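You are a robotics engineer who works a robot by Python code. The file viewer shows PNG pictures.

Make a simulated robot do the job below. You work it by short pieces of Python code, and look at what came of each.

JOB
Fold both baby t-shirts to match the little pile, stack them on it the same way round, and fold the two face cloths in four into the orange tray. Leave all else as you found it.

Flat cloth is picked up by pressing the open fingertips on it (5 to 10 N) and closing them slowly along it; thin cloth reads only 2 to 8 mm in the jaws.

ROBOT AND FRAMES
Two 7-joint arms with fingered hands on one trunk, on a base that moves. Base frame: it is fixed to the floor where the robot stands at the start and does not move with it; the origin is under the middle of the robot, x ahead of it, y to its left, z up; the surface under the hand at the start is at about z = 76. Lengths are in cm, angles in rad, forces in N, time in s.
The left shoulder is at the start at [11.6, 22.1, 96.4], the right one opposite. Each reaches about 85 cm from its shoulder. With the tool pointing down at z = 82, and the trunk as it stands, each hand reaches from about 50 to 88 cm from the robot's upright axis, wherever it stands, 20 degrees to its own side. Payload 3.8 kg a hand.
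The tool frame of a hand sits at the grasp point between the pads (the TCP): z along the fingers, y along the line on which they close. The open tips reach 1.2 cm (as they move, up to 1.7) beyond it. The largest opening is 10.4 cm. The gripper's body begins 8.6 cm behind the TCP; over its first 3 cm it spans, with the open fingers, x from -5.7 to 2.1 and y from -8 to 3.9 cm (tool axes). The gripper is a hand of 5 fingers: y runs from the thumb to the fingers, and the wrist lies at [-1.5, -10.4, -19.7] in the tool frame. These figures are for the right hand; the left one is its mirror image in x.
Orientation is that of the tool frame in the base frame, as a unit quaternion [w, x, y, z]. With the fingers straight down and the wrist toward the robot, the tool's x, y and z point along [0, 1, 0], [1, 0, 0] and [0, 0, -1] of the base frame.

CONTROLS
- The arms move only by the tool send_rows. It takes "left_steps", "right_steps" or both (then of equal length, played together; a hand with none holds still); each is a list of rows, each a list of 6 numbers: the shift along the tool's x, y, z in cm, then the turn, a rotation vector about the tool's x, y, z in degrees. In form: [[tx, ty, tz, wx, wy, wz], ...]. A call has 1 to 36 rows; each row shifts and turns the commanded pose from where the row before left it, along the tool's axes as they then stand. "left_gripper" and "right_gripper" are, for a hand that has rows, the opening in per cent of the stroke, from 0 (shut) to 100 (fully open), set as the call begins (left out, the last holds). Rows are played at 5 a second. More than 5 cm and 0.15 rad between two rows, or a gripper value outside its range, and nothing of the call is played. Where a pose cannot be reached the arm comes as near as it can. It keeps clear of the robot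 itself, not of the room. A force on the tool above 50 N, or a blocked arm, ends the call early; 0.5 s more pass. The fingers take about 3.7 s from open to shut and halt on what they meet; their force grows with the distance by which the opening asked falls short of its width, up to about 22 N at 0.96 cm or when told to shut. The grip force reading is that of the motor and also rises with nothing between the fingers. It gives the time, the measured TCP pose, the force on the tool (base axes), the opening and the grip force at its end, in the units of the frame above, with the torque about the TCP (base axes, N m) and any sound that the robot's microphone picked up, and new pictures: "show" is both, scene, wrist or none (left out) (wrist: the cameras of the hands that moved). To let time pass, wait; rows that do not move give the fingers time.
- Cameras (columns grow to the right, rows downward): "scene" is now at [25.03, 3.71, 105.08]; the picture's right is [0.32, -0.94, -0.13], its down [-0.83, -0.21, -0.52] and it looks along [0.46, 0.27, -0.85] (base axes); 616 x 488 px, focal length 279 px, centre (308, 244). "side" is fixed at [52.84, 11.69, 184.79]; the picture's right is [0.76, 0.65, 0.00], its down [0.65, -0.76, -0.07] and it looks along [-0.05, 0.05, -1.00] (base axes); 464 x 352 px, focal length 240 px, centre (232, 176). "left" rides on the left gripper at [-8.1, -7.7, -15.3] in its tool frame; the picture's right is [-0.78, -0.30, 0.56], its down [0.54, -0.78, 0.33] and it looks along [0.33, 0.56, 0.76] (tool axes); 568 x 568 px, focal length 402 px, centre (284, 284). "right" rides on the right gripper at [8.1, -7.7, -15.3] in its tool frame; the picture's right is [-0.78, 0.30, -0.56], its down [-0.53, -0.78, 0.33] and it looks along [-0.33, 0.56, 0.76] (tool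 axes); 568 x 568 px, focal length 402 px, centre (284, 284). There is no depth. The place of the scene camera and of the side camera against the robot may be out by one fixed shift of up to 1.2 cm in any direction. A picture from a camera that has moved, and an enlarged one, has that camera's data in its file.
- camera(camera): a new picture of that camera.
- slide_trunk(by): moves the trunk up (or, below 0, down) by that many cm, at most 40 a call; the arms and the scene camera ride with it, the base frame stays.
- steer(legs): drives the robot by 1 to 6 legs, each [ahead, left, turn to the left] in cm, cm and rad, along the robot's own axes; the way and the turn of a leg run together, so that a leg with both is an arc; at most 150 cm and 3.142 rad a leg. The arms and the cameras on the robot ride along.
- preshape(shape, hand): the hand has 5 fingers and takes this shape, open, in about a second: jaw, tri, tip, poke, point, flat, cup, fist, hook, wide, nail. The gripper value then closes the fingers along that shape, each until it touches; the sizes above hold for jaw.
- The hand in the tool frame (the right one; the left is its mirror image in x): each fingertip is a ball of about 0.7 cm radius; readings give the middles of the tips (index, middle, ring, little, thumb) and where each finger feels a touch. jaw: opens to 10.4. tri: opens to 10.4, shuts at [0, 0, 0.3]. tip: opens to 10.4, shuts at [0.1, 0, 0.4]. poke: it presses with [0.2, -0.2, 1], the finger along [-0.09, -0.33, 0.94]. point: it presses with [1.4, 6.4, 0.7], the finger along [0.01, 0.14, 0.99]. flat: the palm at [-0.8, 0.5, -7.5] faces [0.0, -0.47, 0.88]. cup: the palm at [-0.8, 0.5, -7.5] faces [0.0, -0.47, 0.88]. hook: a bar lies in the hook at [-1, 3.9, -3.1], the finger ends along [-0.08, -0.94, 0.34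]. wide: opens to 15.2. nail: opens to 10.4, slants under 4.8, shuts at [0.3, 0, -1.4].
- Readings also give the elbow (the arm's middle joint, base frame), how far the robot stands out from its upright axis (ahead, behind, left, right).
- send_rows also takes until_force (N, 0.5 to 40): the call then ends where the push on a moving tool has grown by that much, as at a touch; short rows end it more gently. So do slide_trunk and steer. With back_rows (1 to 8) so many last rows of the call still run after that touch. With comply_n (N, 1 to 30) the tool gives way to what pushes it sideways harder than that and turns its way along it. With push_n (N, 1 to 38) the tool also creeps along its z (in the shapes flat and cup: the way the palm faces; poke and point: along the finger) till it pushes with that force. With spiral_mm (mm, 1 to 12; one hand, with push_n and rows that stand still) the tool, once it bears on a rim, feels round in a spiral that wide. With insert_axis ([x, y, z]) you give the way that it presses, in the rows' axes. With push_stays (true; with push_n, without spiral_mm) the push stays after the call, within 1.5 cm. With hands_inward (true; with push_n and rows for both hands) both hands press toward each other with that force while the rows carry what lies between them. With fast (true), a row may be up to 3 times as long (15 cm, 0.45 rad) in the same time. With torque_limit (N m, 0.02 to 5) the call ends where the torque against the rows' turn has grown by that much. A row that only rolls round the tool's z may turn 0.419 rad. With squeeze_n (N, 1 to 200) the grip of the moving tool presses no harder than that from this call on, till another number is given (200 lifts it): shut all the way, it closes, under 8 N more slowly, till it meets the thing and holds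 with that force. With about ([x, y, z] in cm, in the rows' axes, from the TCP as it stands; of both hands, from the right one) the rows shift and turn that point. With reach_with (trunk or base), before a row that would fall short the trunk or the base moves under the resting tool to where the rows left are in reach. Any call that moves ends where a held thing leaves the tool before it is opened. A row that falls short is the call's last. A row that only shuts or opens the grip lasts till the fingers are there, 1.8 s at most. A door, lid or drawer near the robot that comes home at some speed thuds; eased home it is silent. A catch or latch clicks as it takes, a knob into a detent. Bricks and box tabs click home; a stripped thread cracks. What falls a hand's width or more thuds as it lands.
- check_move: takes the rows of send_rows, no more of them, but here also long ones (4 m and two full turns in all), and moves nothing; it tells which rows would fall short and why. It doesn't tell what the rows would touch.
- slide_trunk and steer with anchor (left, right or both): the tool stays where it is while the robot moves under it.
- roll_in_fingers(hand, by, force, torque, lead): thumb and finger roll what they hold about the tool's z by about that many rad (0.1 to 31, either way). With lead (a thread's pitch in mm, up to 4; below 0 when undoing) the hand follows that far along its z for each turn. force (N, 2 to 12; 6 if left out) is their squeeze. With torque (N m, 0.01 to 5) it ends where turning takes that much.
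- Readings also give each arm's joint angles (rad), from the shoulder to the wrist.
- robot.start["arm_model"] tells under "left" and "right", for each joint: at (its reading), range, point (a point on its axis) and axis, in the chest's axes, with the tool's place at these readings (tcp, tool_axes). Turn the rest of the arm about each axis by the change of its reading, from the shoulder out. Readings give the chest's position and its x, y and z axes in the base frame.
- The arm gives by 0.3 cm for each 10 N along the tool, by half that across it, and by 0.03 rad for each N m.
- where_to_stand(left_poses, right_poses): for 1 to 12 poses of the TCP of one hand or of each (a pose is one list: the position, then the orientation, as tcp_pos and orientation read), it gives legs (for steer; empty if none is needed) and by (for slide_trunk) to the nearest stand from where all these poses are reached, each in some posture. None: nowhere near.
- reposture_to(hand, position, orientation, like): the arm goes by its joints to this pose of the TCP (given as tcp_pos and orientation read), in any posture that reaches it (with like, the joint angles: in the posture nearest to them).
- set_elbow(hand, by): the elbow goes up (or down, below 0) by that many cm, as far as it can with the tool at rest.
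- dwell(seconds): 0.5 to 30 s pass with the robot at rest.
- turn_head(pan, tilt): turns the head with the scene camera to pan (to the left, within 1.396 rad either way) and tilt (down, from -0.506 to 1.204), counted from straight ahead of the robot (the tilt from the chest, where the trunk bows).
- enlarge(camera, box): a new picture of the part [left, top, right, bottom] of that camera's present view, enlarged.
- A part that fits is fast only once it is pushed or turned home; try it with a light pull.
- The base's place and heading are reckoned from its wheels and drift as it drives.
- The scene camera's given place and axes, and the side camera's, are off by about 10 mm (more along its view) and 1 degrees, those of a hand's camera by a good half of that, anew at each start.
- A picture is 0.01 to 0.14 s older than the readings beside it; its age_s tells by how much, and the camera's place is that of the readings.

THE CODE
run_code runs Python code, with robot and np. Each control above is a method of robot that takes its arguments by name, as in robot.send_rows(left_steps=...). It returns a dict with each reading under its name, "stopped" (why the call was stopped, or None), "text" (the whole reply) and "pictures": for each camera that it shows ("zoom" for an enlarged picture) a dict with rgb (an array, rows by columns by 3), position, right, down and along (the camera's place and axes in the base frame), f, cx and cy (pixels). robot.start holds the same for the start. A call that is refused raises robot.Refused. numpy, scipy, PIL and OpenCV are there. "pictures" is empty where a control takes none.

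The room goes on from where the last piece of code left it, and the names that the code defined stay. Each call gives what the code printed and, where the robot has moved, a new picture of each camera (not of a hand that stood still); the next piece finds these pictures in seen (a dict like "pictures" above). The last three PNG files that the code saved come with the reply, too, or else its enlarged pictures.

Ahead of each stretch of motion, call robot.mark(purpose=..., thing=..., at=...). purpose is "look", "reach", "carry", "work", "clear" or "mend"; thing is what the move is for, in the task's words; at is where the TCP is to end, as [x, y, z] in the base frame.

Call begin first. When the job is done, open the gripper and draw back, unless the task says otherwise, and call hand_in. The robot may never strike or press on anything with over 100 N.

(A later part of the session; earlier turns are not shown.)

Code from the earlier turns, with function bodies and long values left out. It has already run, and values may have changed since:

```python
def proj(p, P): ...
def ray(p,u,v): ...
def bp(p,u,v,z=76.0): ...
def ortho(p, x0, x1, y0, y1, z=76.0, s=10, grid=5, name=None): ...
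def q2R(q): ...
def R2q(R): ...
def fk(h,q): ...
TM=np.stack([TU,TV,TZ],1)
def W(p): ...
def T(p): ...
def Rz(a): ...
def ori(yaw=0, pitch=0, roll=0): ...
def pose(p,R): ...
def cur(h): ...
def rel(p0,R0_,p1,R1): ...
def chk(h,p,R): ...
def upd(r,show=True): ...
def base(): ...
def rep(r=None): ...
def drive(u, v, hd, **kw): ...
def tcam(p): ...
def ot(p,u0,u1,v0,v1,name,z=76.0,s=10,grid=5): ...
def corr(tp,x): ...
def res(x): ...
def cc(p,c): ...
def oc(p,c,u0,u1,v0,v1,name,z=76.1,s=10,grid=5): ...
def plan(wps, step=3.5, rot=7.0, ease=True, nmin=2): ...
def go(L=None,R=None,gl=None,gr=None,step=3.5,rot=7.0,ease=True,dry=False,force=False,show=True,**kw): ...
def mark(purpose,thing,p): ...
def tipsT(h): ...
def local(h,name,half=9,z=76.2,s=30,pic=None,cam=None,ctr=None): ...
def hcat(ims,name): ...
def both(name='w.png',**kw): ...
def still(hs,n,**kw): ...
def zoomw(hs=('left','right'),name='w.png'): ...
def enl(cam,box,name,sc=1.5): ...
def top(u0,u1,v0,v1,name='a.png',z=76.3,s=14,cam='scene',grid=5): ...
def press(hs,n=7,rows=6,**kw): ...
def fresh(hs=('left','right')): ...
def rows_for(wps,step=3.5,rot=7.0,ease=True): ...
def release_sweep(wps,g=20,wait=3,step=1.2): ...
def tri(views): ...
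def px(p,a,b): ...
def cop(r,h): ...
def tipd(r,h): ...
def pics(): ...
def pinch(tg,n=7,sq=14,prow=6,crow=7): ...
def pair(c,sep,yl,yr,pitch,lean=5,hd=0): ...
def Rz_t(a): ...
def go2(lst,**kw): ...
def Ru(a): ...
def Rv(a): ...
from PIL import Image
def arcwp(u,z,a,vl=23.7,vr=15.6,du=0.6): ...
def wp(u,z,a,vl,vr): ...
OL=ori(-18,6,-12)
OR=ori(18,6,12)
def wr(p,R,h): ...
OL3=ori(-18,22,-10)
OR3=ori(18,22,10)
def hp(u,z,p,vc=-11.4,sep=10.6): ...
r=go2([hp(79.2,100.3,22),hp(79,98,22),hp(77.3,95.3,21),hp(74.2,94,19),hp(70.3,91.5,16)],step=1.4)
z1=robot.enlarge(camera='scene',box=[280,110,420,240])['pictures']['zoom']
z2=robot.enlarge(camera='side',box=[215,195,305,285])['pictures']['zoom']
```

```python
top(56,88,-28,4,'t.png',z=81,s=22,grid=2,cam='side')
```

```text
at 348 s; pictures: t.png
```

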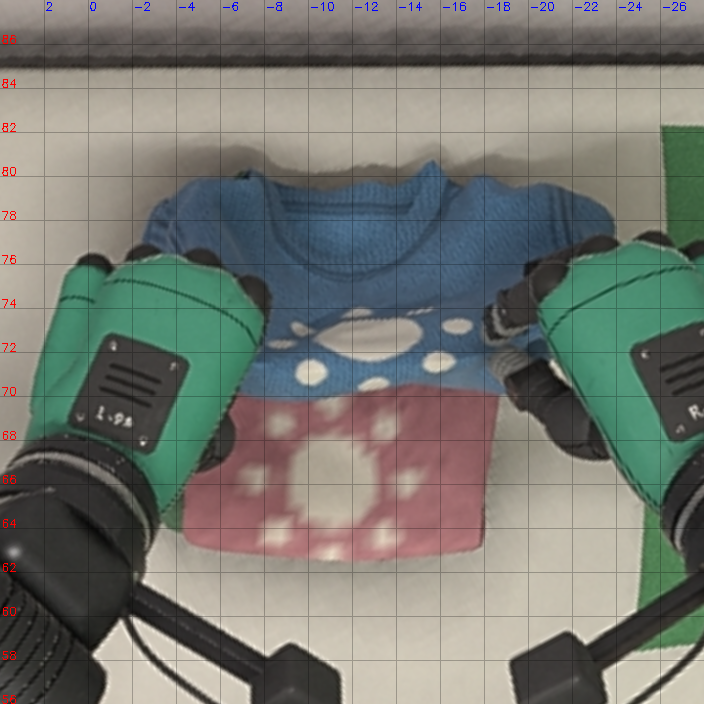

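```python
r=go2([hp(67,88,13),hp(65.2,84.8,10),hp(64.8,82.3,8)],step=1.4)
fresh()
z1=robot.enlarge(camera='scene',box=[280,130,420,250])['pictures']['zoom']; Image.fromarray(z1['rgb']).save('e.png')
top(56,88,-28,4,'t.png',z=81,s=22,grid=2,cam='side')
Image.fromarray(np.hstack([seen['left']['rgb'],seen['right']['rgb']])).save('raw.png')
```

```text
left tcp [64.8 -6.  82.4] F [-0.  -0.9  1.5] gap 0.0 gf 22.0 elb [31. 26. 98.] q [ 0.74  0.36 -0.94  1.56  0.41 -0.95  0.67]
right tcp [ 64.9 -16.8  82.3] F [-0.2  0.1  0.1] gap 0.0 gf 22.0 elb [ 30. -46. 107.] q [ 1.02  0.86 -1.31  1.67  0.78 -0.62  0.73]
t 350.4 base [ 9.2 -3.6 -0.1] chest [  8.5  -3.9 119.9]
at 350 s; pictures: scene, right, left, side, e.png, t.png, raw.png
```

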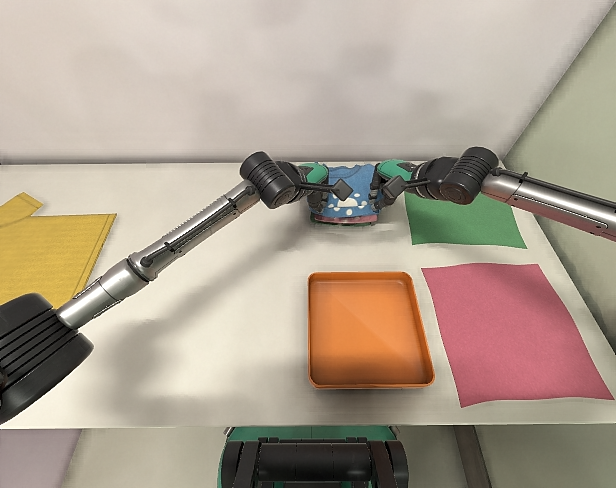

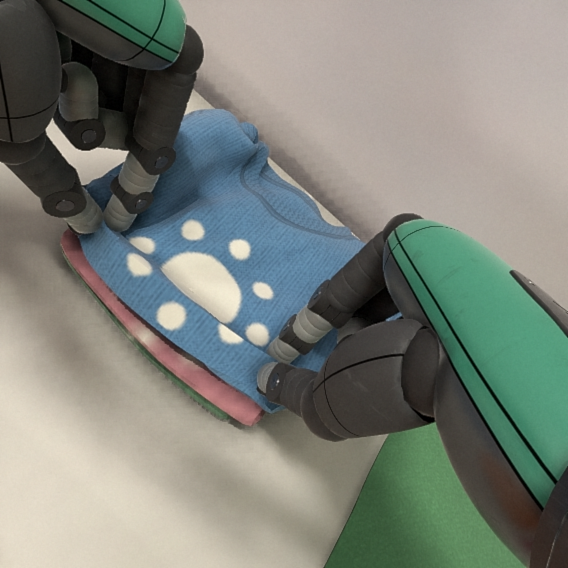

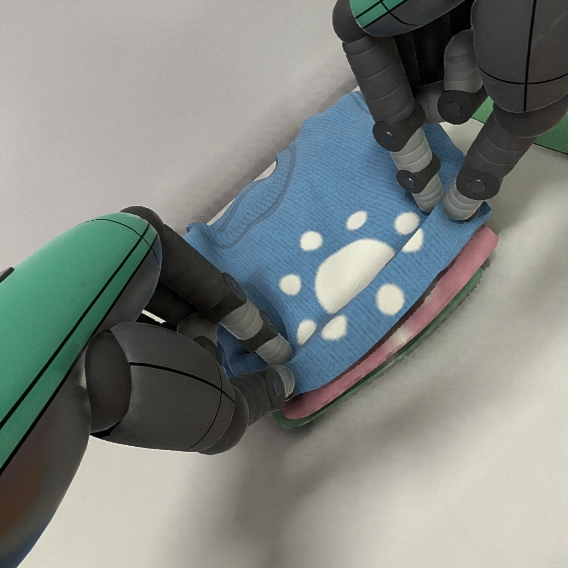

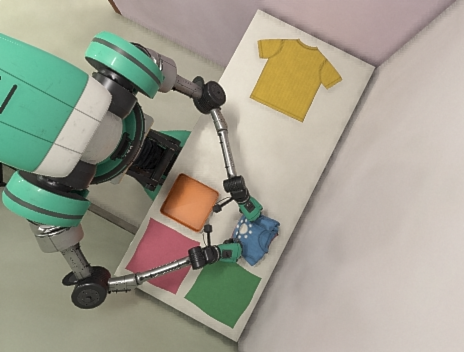

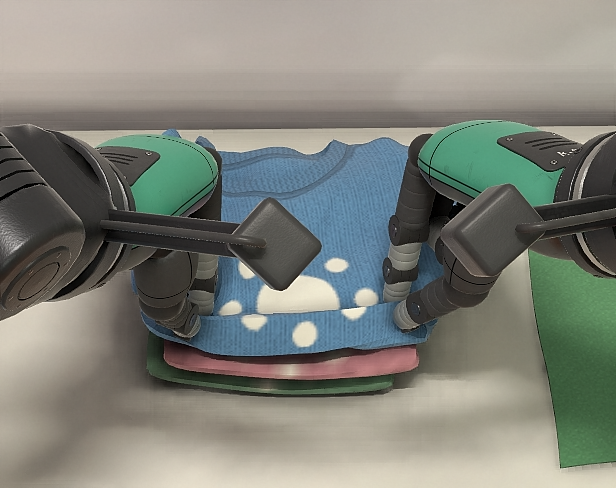

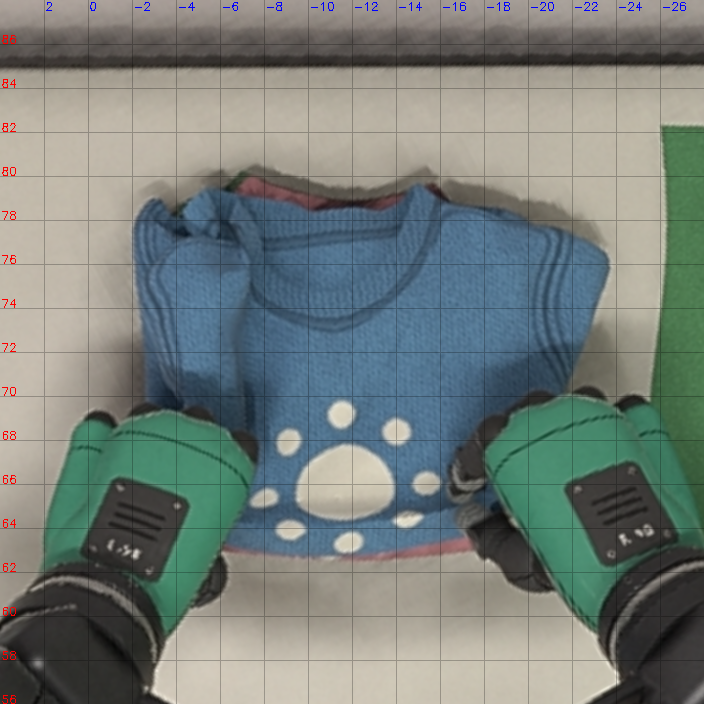

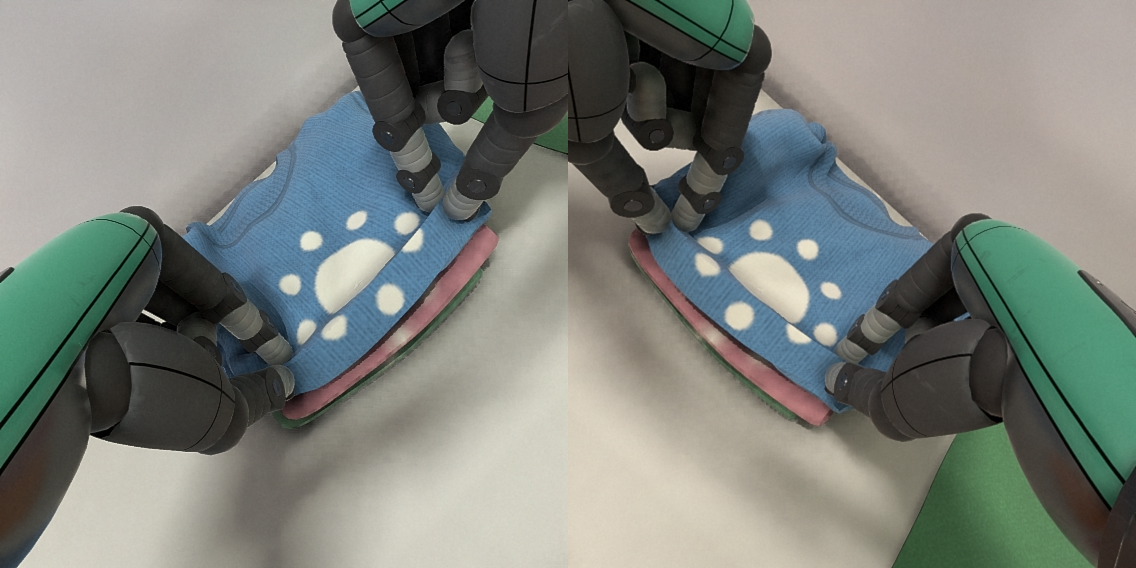

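```python
mark('clear','blue t-shirt',[66,-11.4,92])
r=release_sweep({'left':[([64.6,-6,84.5],ori(-18,8,-10)),([66,0,91],ori(-25,8,-14))],'right':[([64.6,-16.8,84.5],ori(18,8,10)),([66,-23,91],ori(25,8,14))]},g=24,wait=4,step=1.6)
fresh()
z1=robot.enlarge(camera='scene',box=[295,145,405,235])['pictures']['zoom']; Image.fromarray(z1['rgb']).save('e.png')
top(56,88,-28,4,'t.png',z=81,s=22,grid=2,cam='side')
Image.fromarray(np.hstack([seen['left']['rgb'],seen['right']['rgb']])).save('raw.png')
```

```text
left tcp [66. -0. 91.] F [-0.  -0.6  0. ] gap 2.68 gf 0.0 elb [ 32.  32. 102.] q [ 0.85  0.56 -0.82  1.66  0.86 -1.    0.4 ]
right tcp [ 66. -23.  91.] F [ 0.1  0.3 -0.4] gap 2.75 gf 0.1 elb [ 28. -50. 112.] q [ 1.17  1.03 -1.26  1.65  1.45 -0.67  0.14]
t 354.1 base [ 9.2 -3.6 -0.1] chest [  8.6  -3.9 119.9]
at 354 s; pictures: scene, right, left, side, e.png, t.png, raw.png
```

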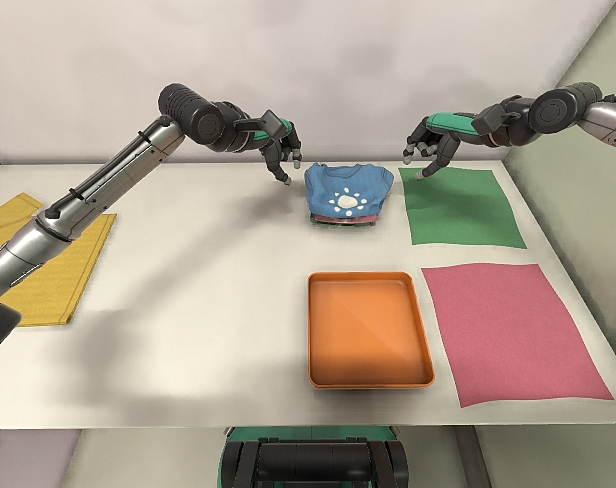

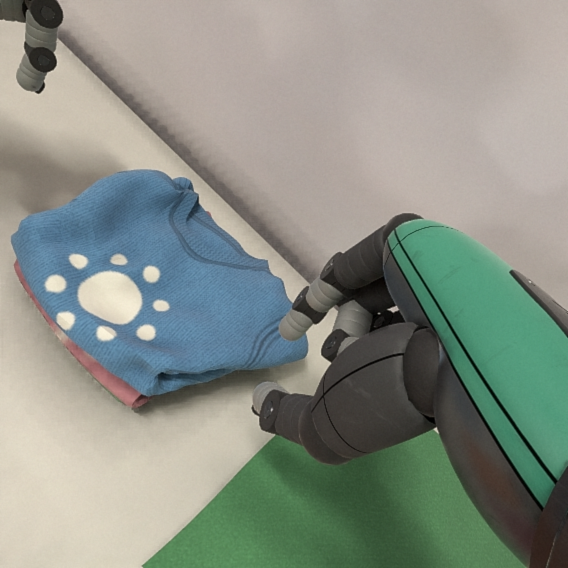

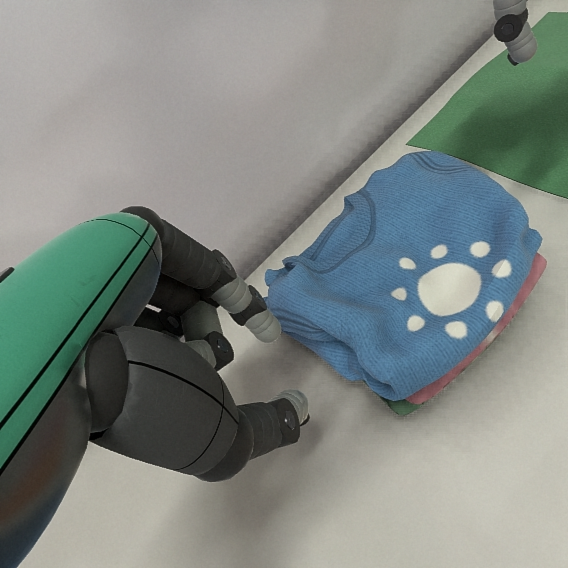

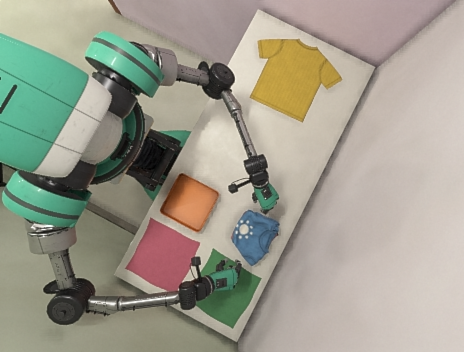

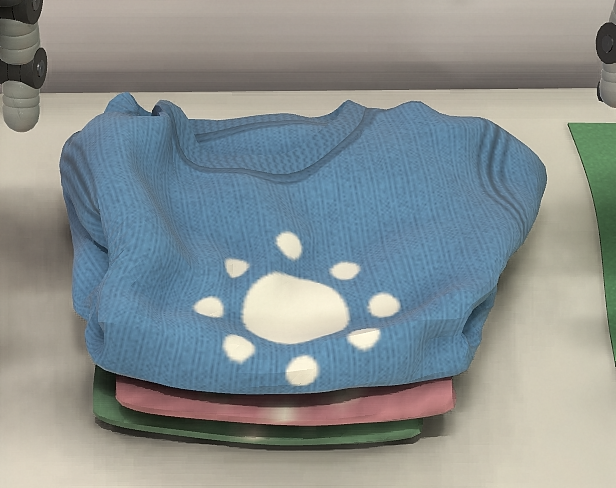

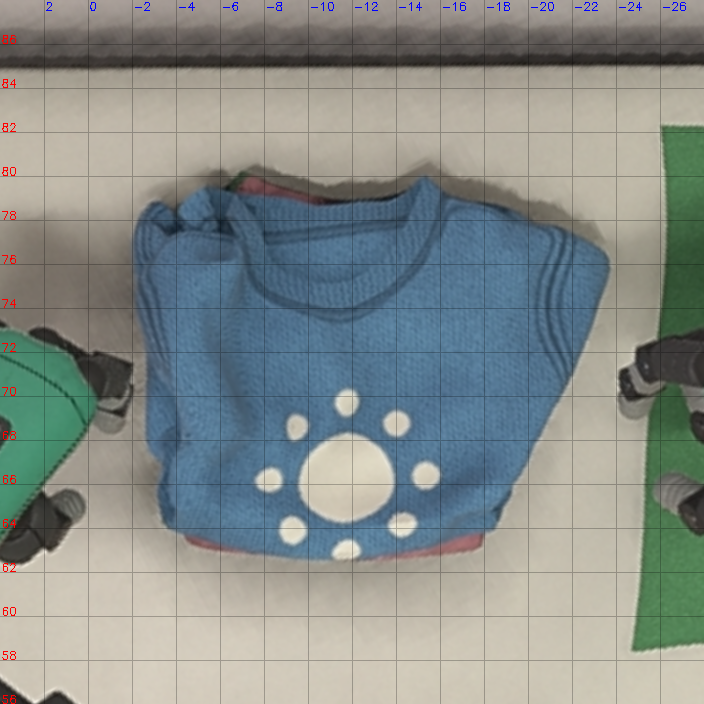

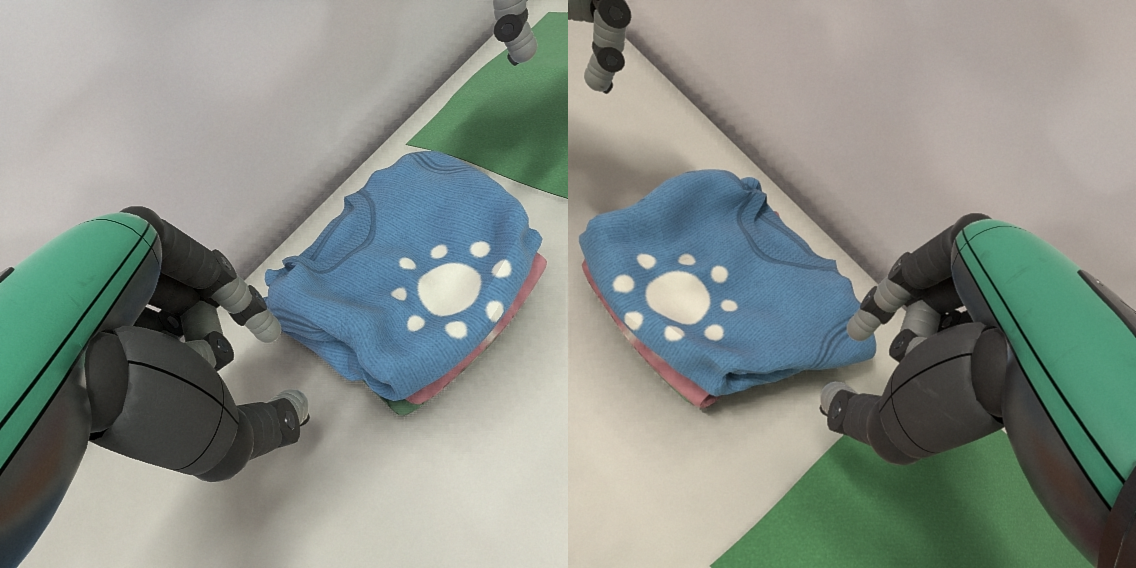

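```python
a=robot.enlarge(camera='right',box=[100,220,330,450])['pictures']['zoom']
b=robot.enlarge(camera='left',box=[240,210,470,440])['pictures']['zoom']
Image.fromarray(np.hstack([b['rgb'],a['rgb']])).resize((1500,750),Image.BICUBIC).save('e.png')
Lc=cc(seen['left'],'left'); Rc=cc(seen['right'],'right'); Sc=cc(z1,'scene')
print('sun',tri([(Lc,(449,290)),(Rc,(110,297)),(Sc,(294,308))]).round(1))
print('top dot',tri([(Lc,(407,264)),(Rc,(152,274)),(Sc,(289,245))]).round(1))
print('r neck',tri([(Lc,(348,196)),(Rc,(268,261)),(Sc,(349,101))]).round(1))
print('r nose',tri([(Lc,(430,152)),(Rc,(306,350)),(Sc,(545,165))]).round(1))
print('l hump',tri([(Rc,(140,172)),(Sc,(125,125))]).round(1))
```

```text
sun [ 65.7 -11.6  81.8]
top dot [ 69.2 -11.7  82. ]
r neck [ 79.2 -15.4  80.9]
r nose [ 76.3 -23.7  79.8]
l hump [72.4 -5.2 85.3]
at 354 s; pictures: e.png
```

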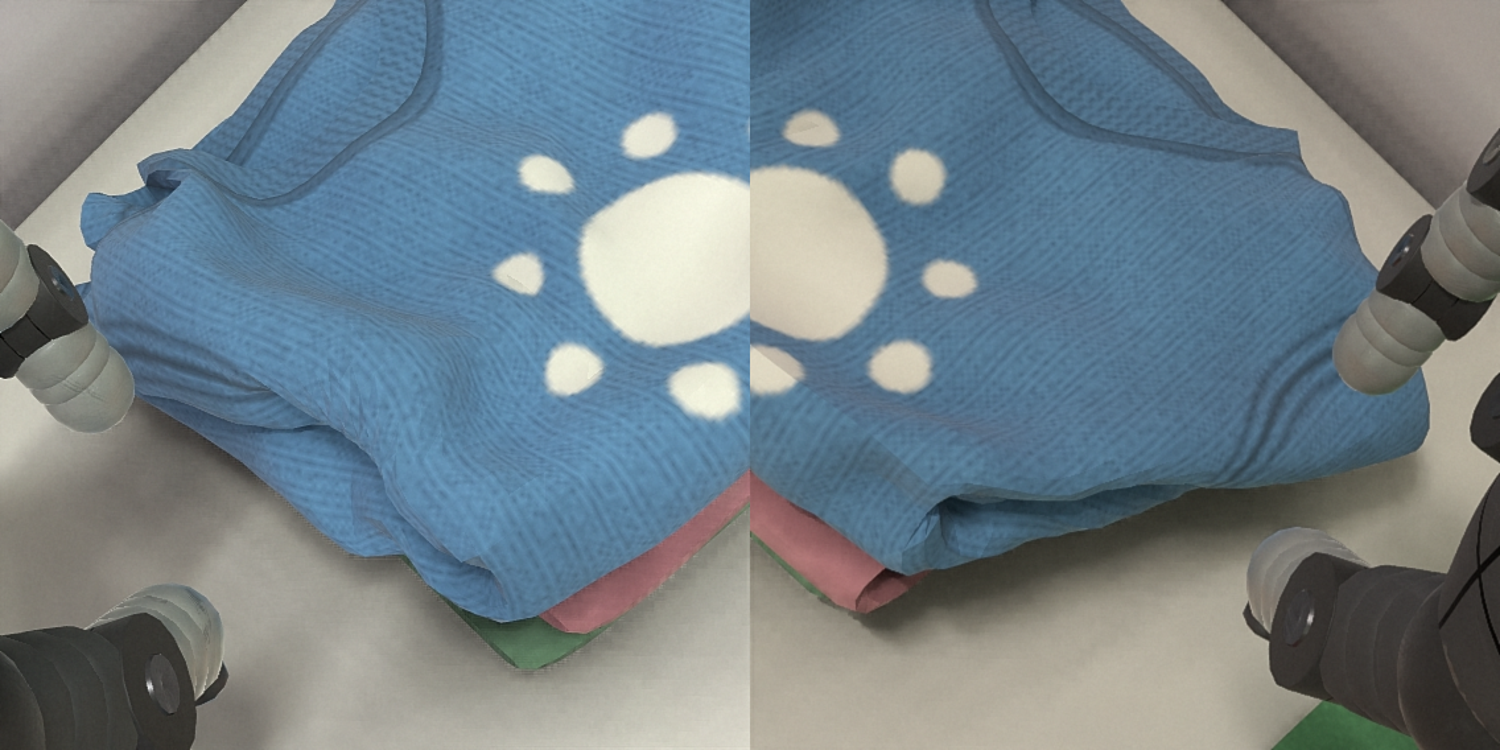

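```python
top(24,56,-28,4,'t0.png',z=80.3,s=20,grid=2)
mark('mend','orange tray',[39.7,-3.8,79.5])
r=drive(8.8,5.0,0)
top(24,56,-28,4,'t.png',z=80.3,s=20,grid=2)
z2=robot.enlarge(camera='side',box=[60,60,240,240])['pictures']['zoom']; Image.fromarray(z2['rgb']).resize((900,683)).save('e2.png')
print(r['text'])
```

```text
left tcp [65.7  8.8 91. ] F [ 0.2 -0.9  0.4] gap 2.68 gf 0.1 elb [ 32.  40. 102.] q [ 0.85  0.55 -0.82  1.66  0.86 -1.    0.4 ]
right tcp [ 65.6 -14.2  90.9] F [-0.2  0.  -0.5] gap 2.75 gf 0.1 elb [ 28. -41. 112.] q [ 1.17  1.03 -1.26  1.65  1.45 -0.67  0.15]
t 355.9 base [ 8.3  5.  -0.2] chest [  8.2   4.8 119.9]
t: 355.9
left_tcp_pos: [62.2, 22.88, 90.97]
left_orientation: [0.129, 0.776, 0.615, -0.052]
left_ft_force: [0.4, -0.8, 0.4]
left_moment: [0.11, 0.07, 0.02]
left_finger_gap: 2.68
left_grasp_force: 0.1
left_shape: tip
left_fingertips: [[-0.04, 2.06, 0.38], [0.89, -0.47, -4.89], [2.52, -0.67, -5.57], [3.55, -0.82, -6.22], [0.04, -2.05, 0.32]]
left_joint angles: [0.848, 0.553, -0.822, 1.658, 0.855, -0.998, 0.4]
left_elbow: [22.0, 46.39, 102.09]
right_tcp_pos: [67.12, 0.46, 90.94]
right_orientation: [-0.079, 0.431, 0.892, 0.114]
right_ft_force: [-0.2, 0.0, -0.5]
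right_moment: [0.04, -0.04, -0.02]
right_finger_gap: 2.75
right_grasp_force: 0.1
right_shape: tip
right_fingertips: [[0.02, 1.88, 0.4], [-0.93, -0.43, -4.7], [-2.53, -0.64, -5.63], [-3.69, -0.76, -6.15], [-0.07, -1.99, 0.24]]
right_joint angles: [1.169, 1.03, -1.258, 1.648, 1.45, -0.667, 0.148]
right_elbow: [36.11, -33.79, 112.1]
trunk travel left (down, up): [-27.1, 18.5]
robot x, y, heading: [7.06, 6.69, 0.217]
stands out: [62.0, 38.0, 43.0, 53.0]
chest position: [6.97, 6.46, 119.93]
chest axes: [[0.9724, 0.2146, -0.0919], [-0.2154, 0.9765, 0.0011], [0.09, 0.0188, 0.9958]]
head pan, tilt: [0.0, 0.901]
stops so far: 1
at 356 s; pictures: scene, right, left, side, t0.png, t.png, e2.png
```

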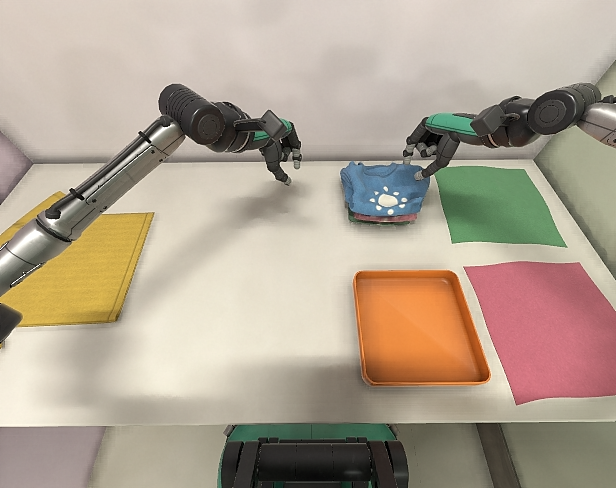

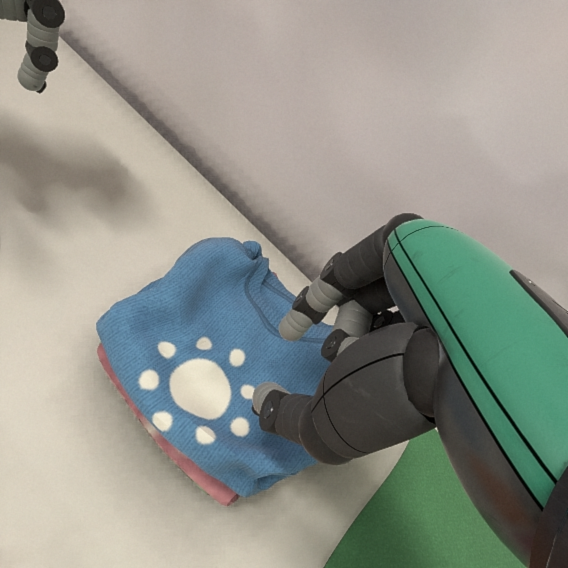

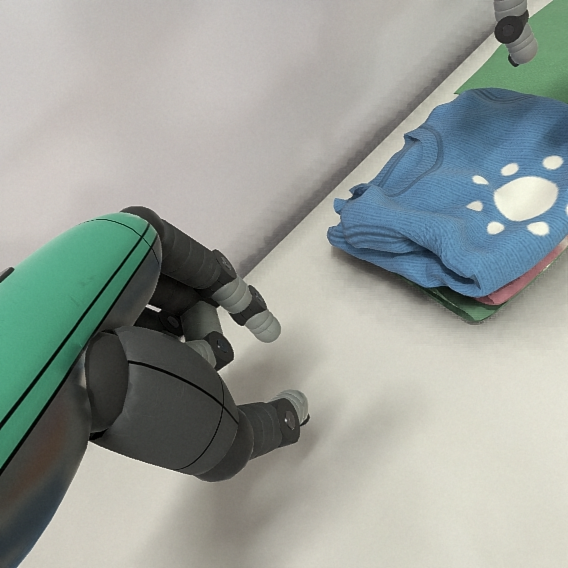

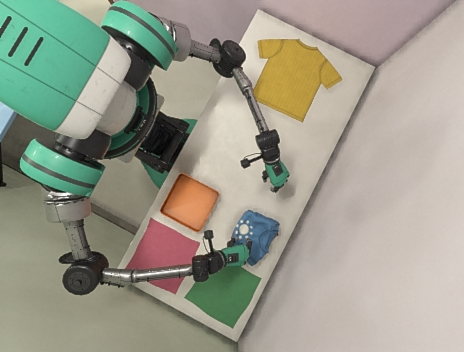

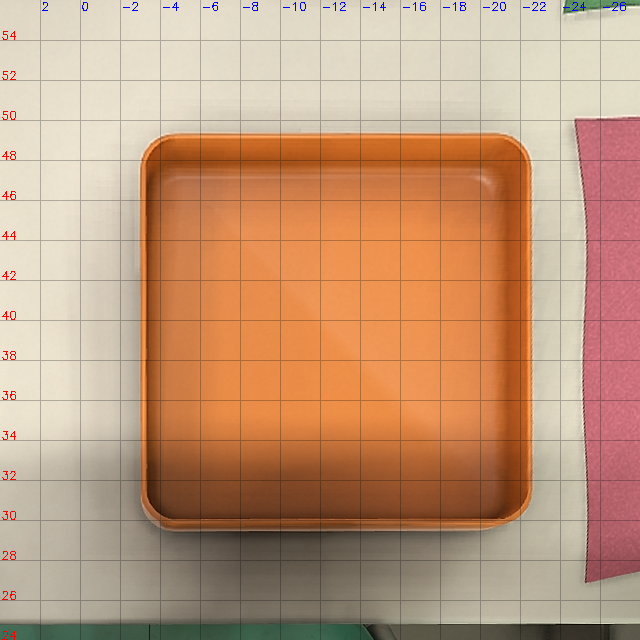

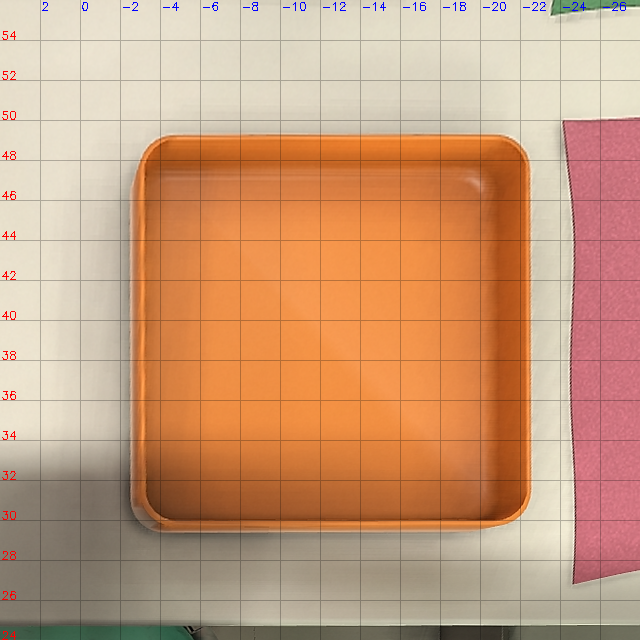

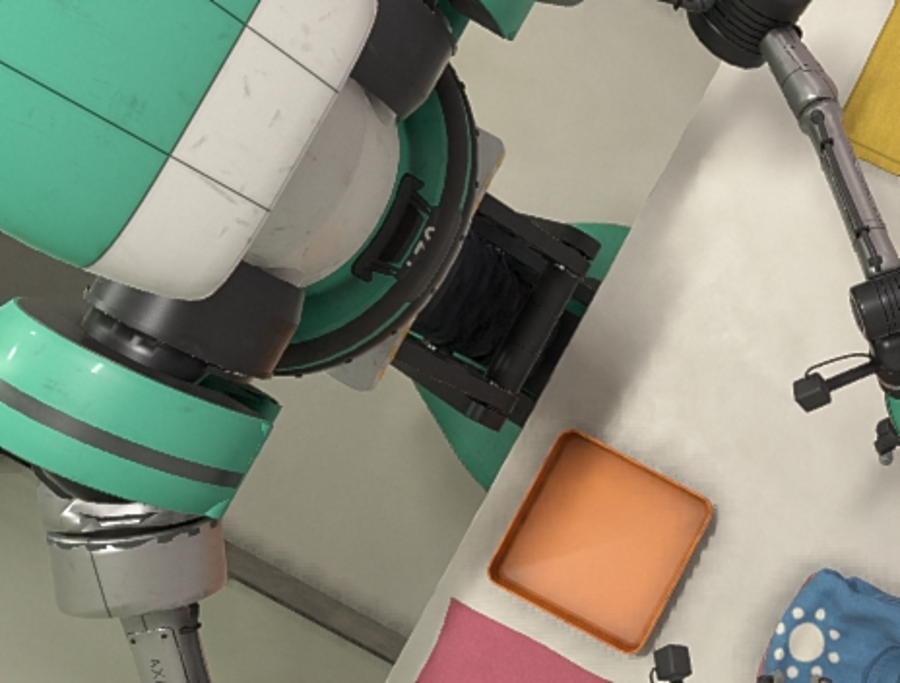

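```python
Dc=cc(z2,'side'); k=464/900
def onz(p,px,z):
    d=ray(p,*px); return (p['position']+d*(z-p['position'][2])/d[2]).round(1)
for name,px in [('ring',(452,262)),('plate',(465,215)),('link bar',(570,275)),('white chest',(270,205))]:
    print(name,[onz(Dc,(px[0]*k,px[1]*k),z)[:2] for z in (40,60,76,90,110,130)])
```

```text
ring [array([-7.9, 10.3]), array([0.8, 8.8]), array([7.8, 7.7]), array([14. ,  6.7]), array([22.7,  5.3]), array([31.4,  3.8])]
plate [array([-9.8, 18. ]), array([-0.8, 15.5]), array([ 6.4, 13.5]), array([12.7, 11.7]), array([21.7,  9.2]), array([30.7,  6.7])]
link bar [array([10. , 17.3]), array([16.2, 14.9]), array([21.2, 13. ]), array([25.6, 11.3]), array([31.9,  8.9]), array([38.1,  6.5])]
white chest [array([-38.6,   4.6]), array([-25.6,   4. ]), array([-15.2,   3.5]), array([-6.1,  3. ]), array([6.9, 2.4]), array([19.9,  1.7])]
at 356 s; pictures: none, as the robot has not moved
```

```python
zs=robot.enlarge(camera='scene',box=[200,330,420,488])['pictures']['zoom']; Image.fromarray(zs['rgb']).save('e.png')
z3=robot.enlarge(camera='side',box=[125,105,205,185])['pictures']['zoom']; Image.fromarray(z3['rgb']).resize((928,704)).save('e2.png')
print(cc(zs,'scene')['position'])
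```

```text
[ 23.93166222   5.47987769 127.52775199]
at 356 s; pictures: e.png, e2.png
```

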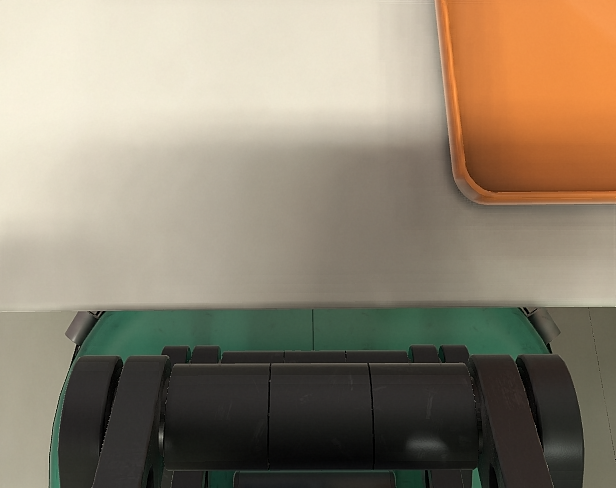

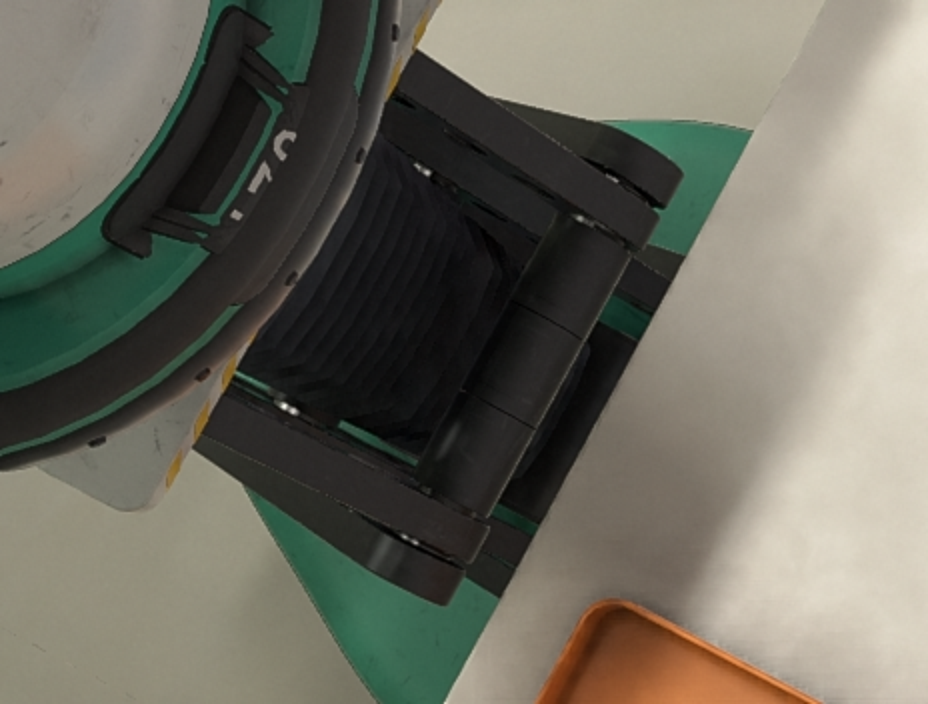

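```python
Sc=cc(zs,'scene'); Dc=cc(z3,'side')
print(tri([(Sc,(269,415)),(Dc,(550/2,320/2))]).round(1), tri([(Sc,(372,415)),(Dc,(500/2,408/2))]).round(1))
print('front',tri([(Sc,(100,356)),(Dc,(683/2,178/2))]).round(1), tri([(Sc,(540,356)),(Dc,(448/2,604/2))]).round(1))
```

```text
[20.1  7.8 75. ] [20.2  2.4 75.7]
front [22.6 17.6 74.3] [22.5 -7.5 74.1]
at 356 s; pictures: none, as the robot has not moved
```

```python
OT=ori(-88,0,0)
print(go(L=[([52,3,90],ori(-55,4,-7)),([39.5,-3.3,84.5],OT),([39.5,-3.3,79],OT),([39.5,22,79],OT)],dry=True))
r=go(L=[([52,3,90],ori(-55,4,-7)),([40,-3.3,85],ori(-85,0,0)),([39.5,-3.3,82.5],OT)],gl=28,step=3)
if r:
    fresh(['left']); local('left','w.png',z=80.3); print(tipsT('left').round(1))
```

```text
CHECK 21 ok
None
left tcp [39.4 -3.2 82.5] F [ 0.2 -0.5  0.4] gap 3.01 gf 0.1 elb [30. 38. 99.] q [ 0.77  0.49 -1.23  2.    0.96 -1.1  -0.25]
right tcp [ 65.6 -14.1  91. ] F [ 0.   0.1 -0.5] gap 2.75 gf 0.1 elb [ 28. -41. 112.] q [ 1.17  1.03 -1.26  1.65  1.45 -0.67  0.15]
t 359.1 base [ 8.3  5.  -0.2] chest [  8.2   4.9 119.9]
[[39.4 -5.4 82.2]
 [40.3 -2.7 87.2]
 [41.9 -2.5 88.1]
 [42.9 -2.3 88.7]
 [39.3 -1.  82.2]]
at 359 s; pictures: scene, left, side, w.png
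```

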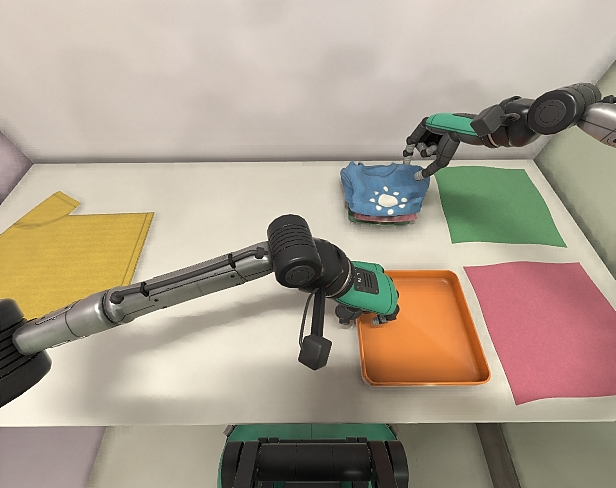

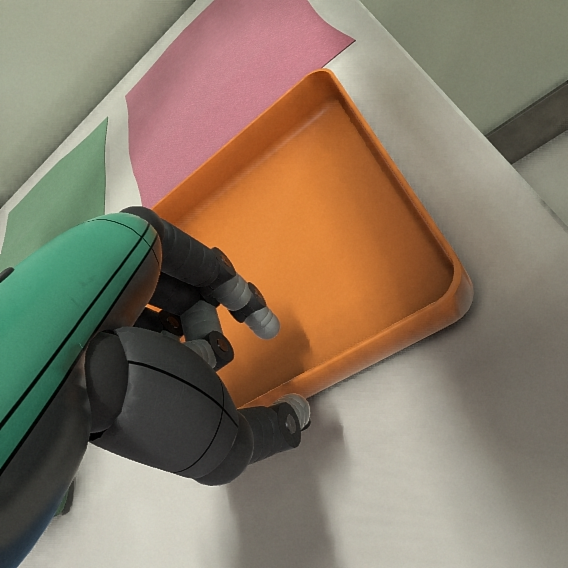

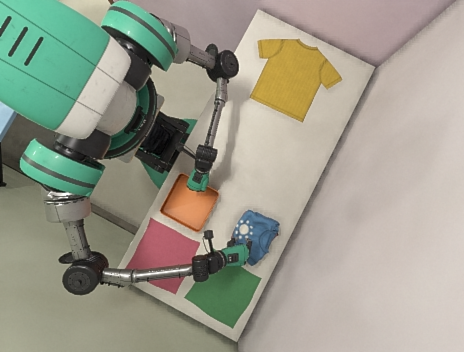

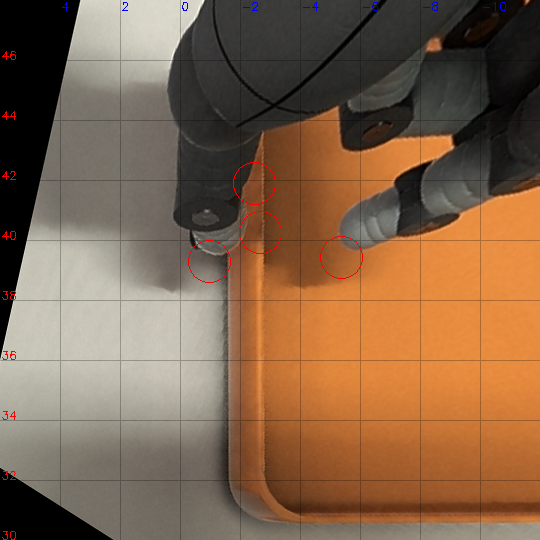

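```python
r=go(L=[([39.6,-3.0,79.3],OT)],step=1.6,until_force=6,show=False)
r=still(['left'],6,left_gripper=0,squeeze_n=10); print(r['left_finger_gap'],r['left_grasp_force'],r['left_ft_force'])
mark('mend','orange tray',[39.6,23,79.3])
r=go(L=[([39.6,23,79.35],OT)],step=2.2)
top(24,56,-6,32,'t.png',z=80.3,s=16,grid=2)
```

```text
0.07 10.0 [0.0, -0.5, 0.1]
left tcp [39.7 23.  79.5] F [-0.3 -1.  -0.6] gap 0.07 gf 10.4 elb [ 18.  54. 111.] q [ 0.58  1.31 -1.07  2.12  1.62 -0.8  -1.01]
right tcp [ 65.6 -14.1  91. ] F [ 0.   0.  -0.5] gap 2.75 gf 0.1 elb [ 28. -41. 112.] q [ 1.17  1.03 -1.26  1.65  1.45 -0.67  0.15]
t 366.8 base [ 8.3  5.  -0.2] chest [  8.2   4.9 119.9]
at 367 s; pictures: scene, left, side, t.png
```

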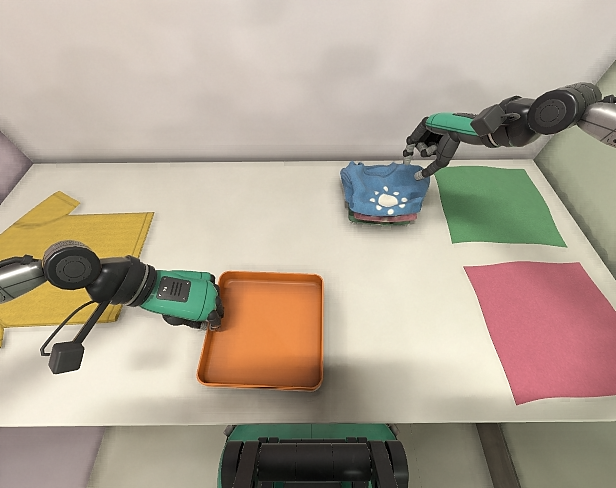

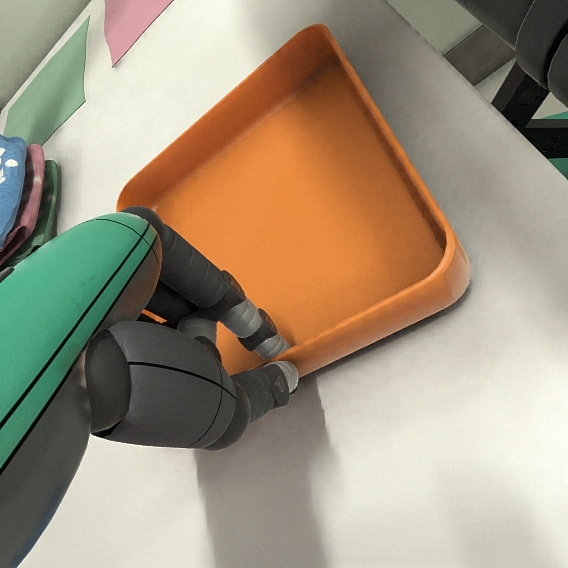

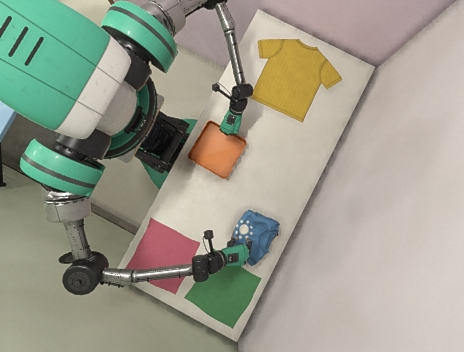

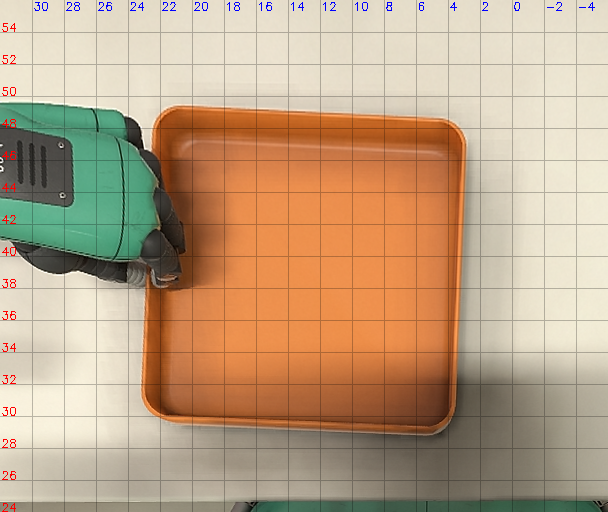

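```python
mark('mend','blue t-shirt',[75.3,-11.7,81])
r=release_sweep({'left':[([39.8,23,83],OT),([47,16,89],ori(-65,4,-5)),([60,3,91],ori(-35,10,-10))]},g=24,wait=3,step=3.2)
r=drive(8.7,2.0,0)
OL=ori(-20,8,-11); OR=ori(20,8,11)
r=go(L=[([70,-5,90],OL),([75.2,-6.3,87.5],OL)],R=[([71,-17,89],OR),([75.2,-17.0,85.5],OR)],gl=24,gr=24,step=2.5)
if r:
    fresh(); both(z=81.5); print(tipsT('left').round(1)[[0,4]],tipsT('right').round(1)[[0,4]])
```

```text
left tcp [60.  3. 91.] F [ 0.2 -0.9  0.1] gap 2.66 gf 0.1 elb [ 32.  41. 103.] q [ 0.91  0.58 -1.02  1.82  0.79 -0.95  0.49]
right tcp [ 65.6 -14.1  91. ] F [-0.2  0.1 -0.6] gap 2.75 gf 0.2 elb [ 28. -41. 112.] q [ 1.17  1.03 -1.26  1.65  1.45 -0.66  0.15]
t 371.7 base [ 8.3  5.  -0.2] chest [  8.2   4.9 120. ]
left tcp [60.3  0.2 91. ] F [ 0.2 -0.3  0.3] gap 2.66 gf 0.0 elb [ 32.  38. 103.] q [ 0.91  0.58 -1.02  1.82  0.79 -0.95  0.49]
right tcp [ 66.  -16.9  91. ] F [ 0.1  0.2 -0.5] gap 2.75 gf 0.0 elb [ 28. -44. 112.] q [ 1.17  1.03 -1.26  1.65  1.45 -0.66  0.15]
t 373.2 base [ 8.8  1.9 -0.1] chest [  8.5   2.  120. ]
left tcp [75.2 -6.3 87.5] F [ 0.2 -0.9  0.6] gap 2.66 gf 0.0 elb [ 38.  23. 106.] q [ 1.12  0.04 -1.01  0.91  0.7  -0.81  0.45]
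right tcp [ 75.1 -17.   85.4] F [-0.2  0.2 -0.3] gap 2.75 gf 0.0 elb [ 34. -37. 109.] q [ 1.17  0.7  -1.25  1.15  1.43 -0.62  0.01]
t 375.5 base [ 8.8  1.9 -0.1] chest [  8.5   1.9 120. ]
[[77.1 -7.1 87.3]
 [73.3 -5.7 87. ]] [[ 76.9 -16.3  85.3]
 [ 73.3 -17.7  84.9]]
at 376 s; pictures: scene, right, left, side, w.png
```

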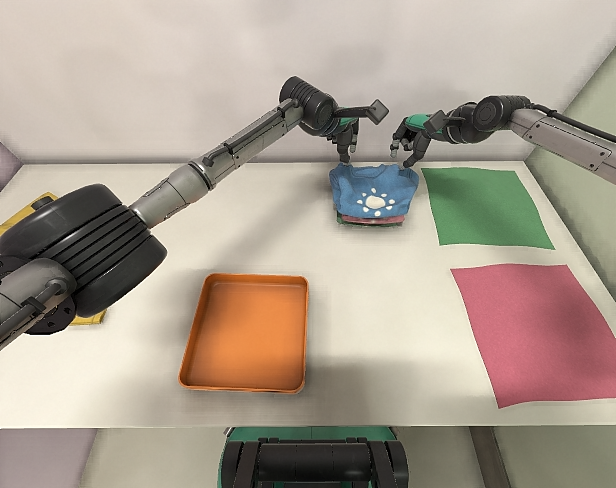

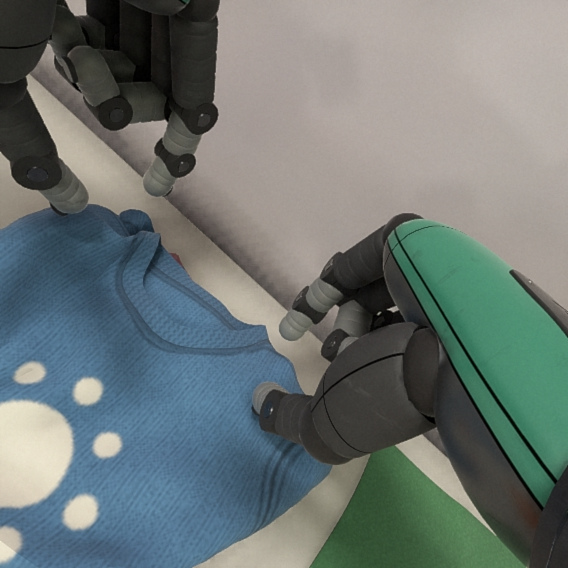

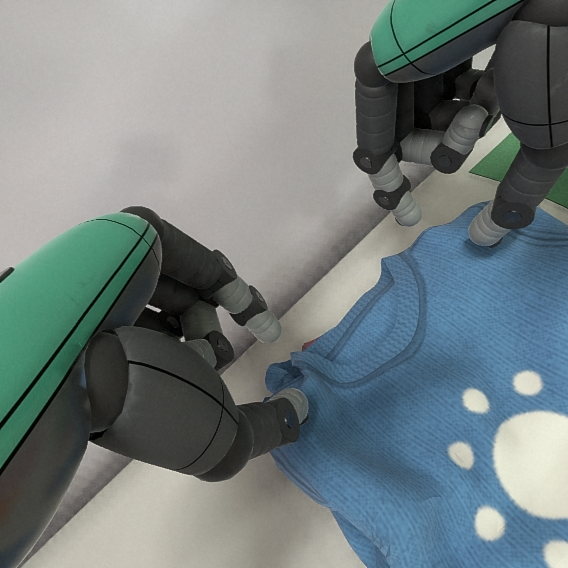

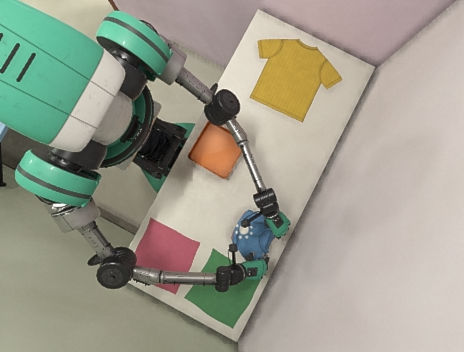

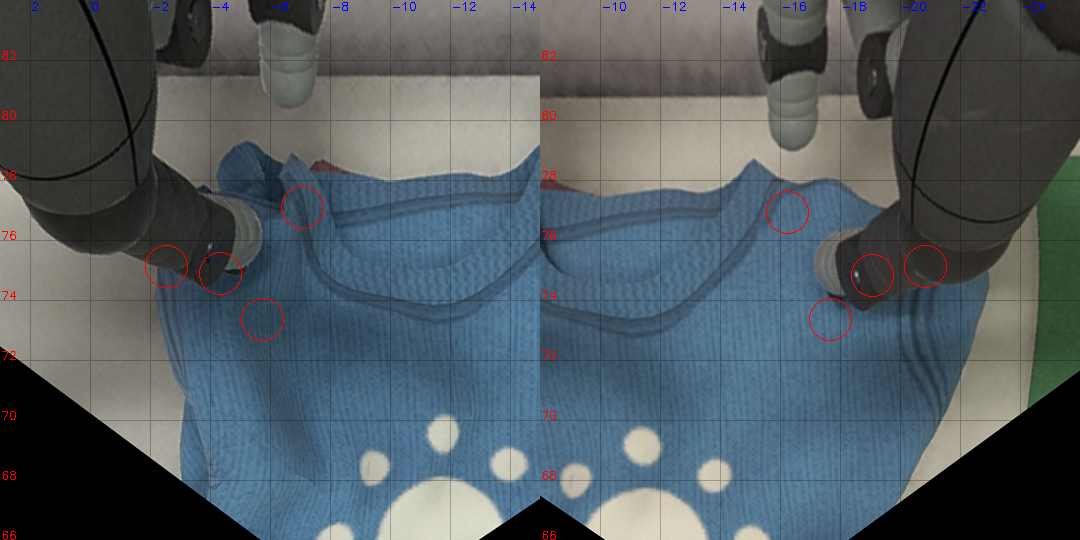

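```python
r=pinch({'left':[74.8,-6.5,82.6],'right':[75.0,-16.8,82.0]},n=6,sq=200,prow=7,crow=8)
fresh(); Image.fromarray(np.hstack([seen['left']['rgb'],seen['right']['rgb']])).save('raw.png')
print(cur('left')[0],cur('right')[0])
```

```text
left pressed at [74.8 -6.7 82. ] cop [2.5, -2.7, 5.1]
right pressed at [ 75.2 -16.7  81.8] cop [-0.6, -2.1, 5.5]
left shut d [0.87 6.03] gap 0.43 gf 22.1 z 81.57
right shut d [3.96 5.35] gap 2.72 gf 0.1 z 81.85
[74.84440686 -6.91329607 81.57      ] [ 75.11642772 -16.69828992  81.85      ]
at 387 s; pictures: scene, right, left, side, raw.png
```

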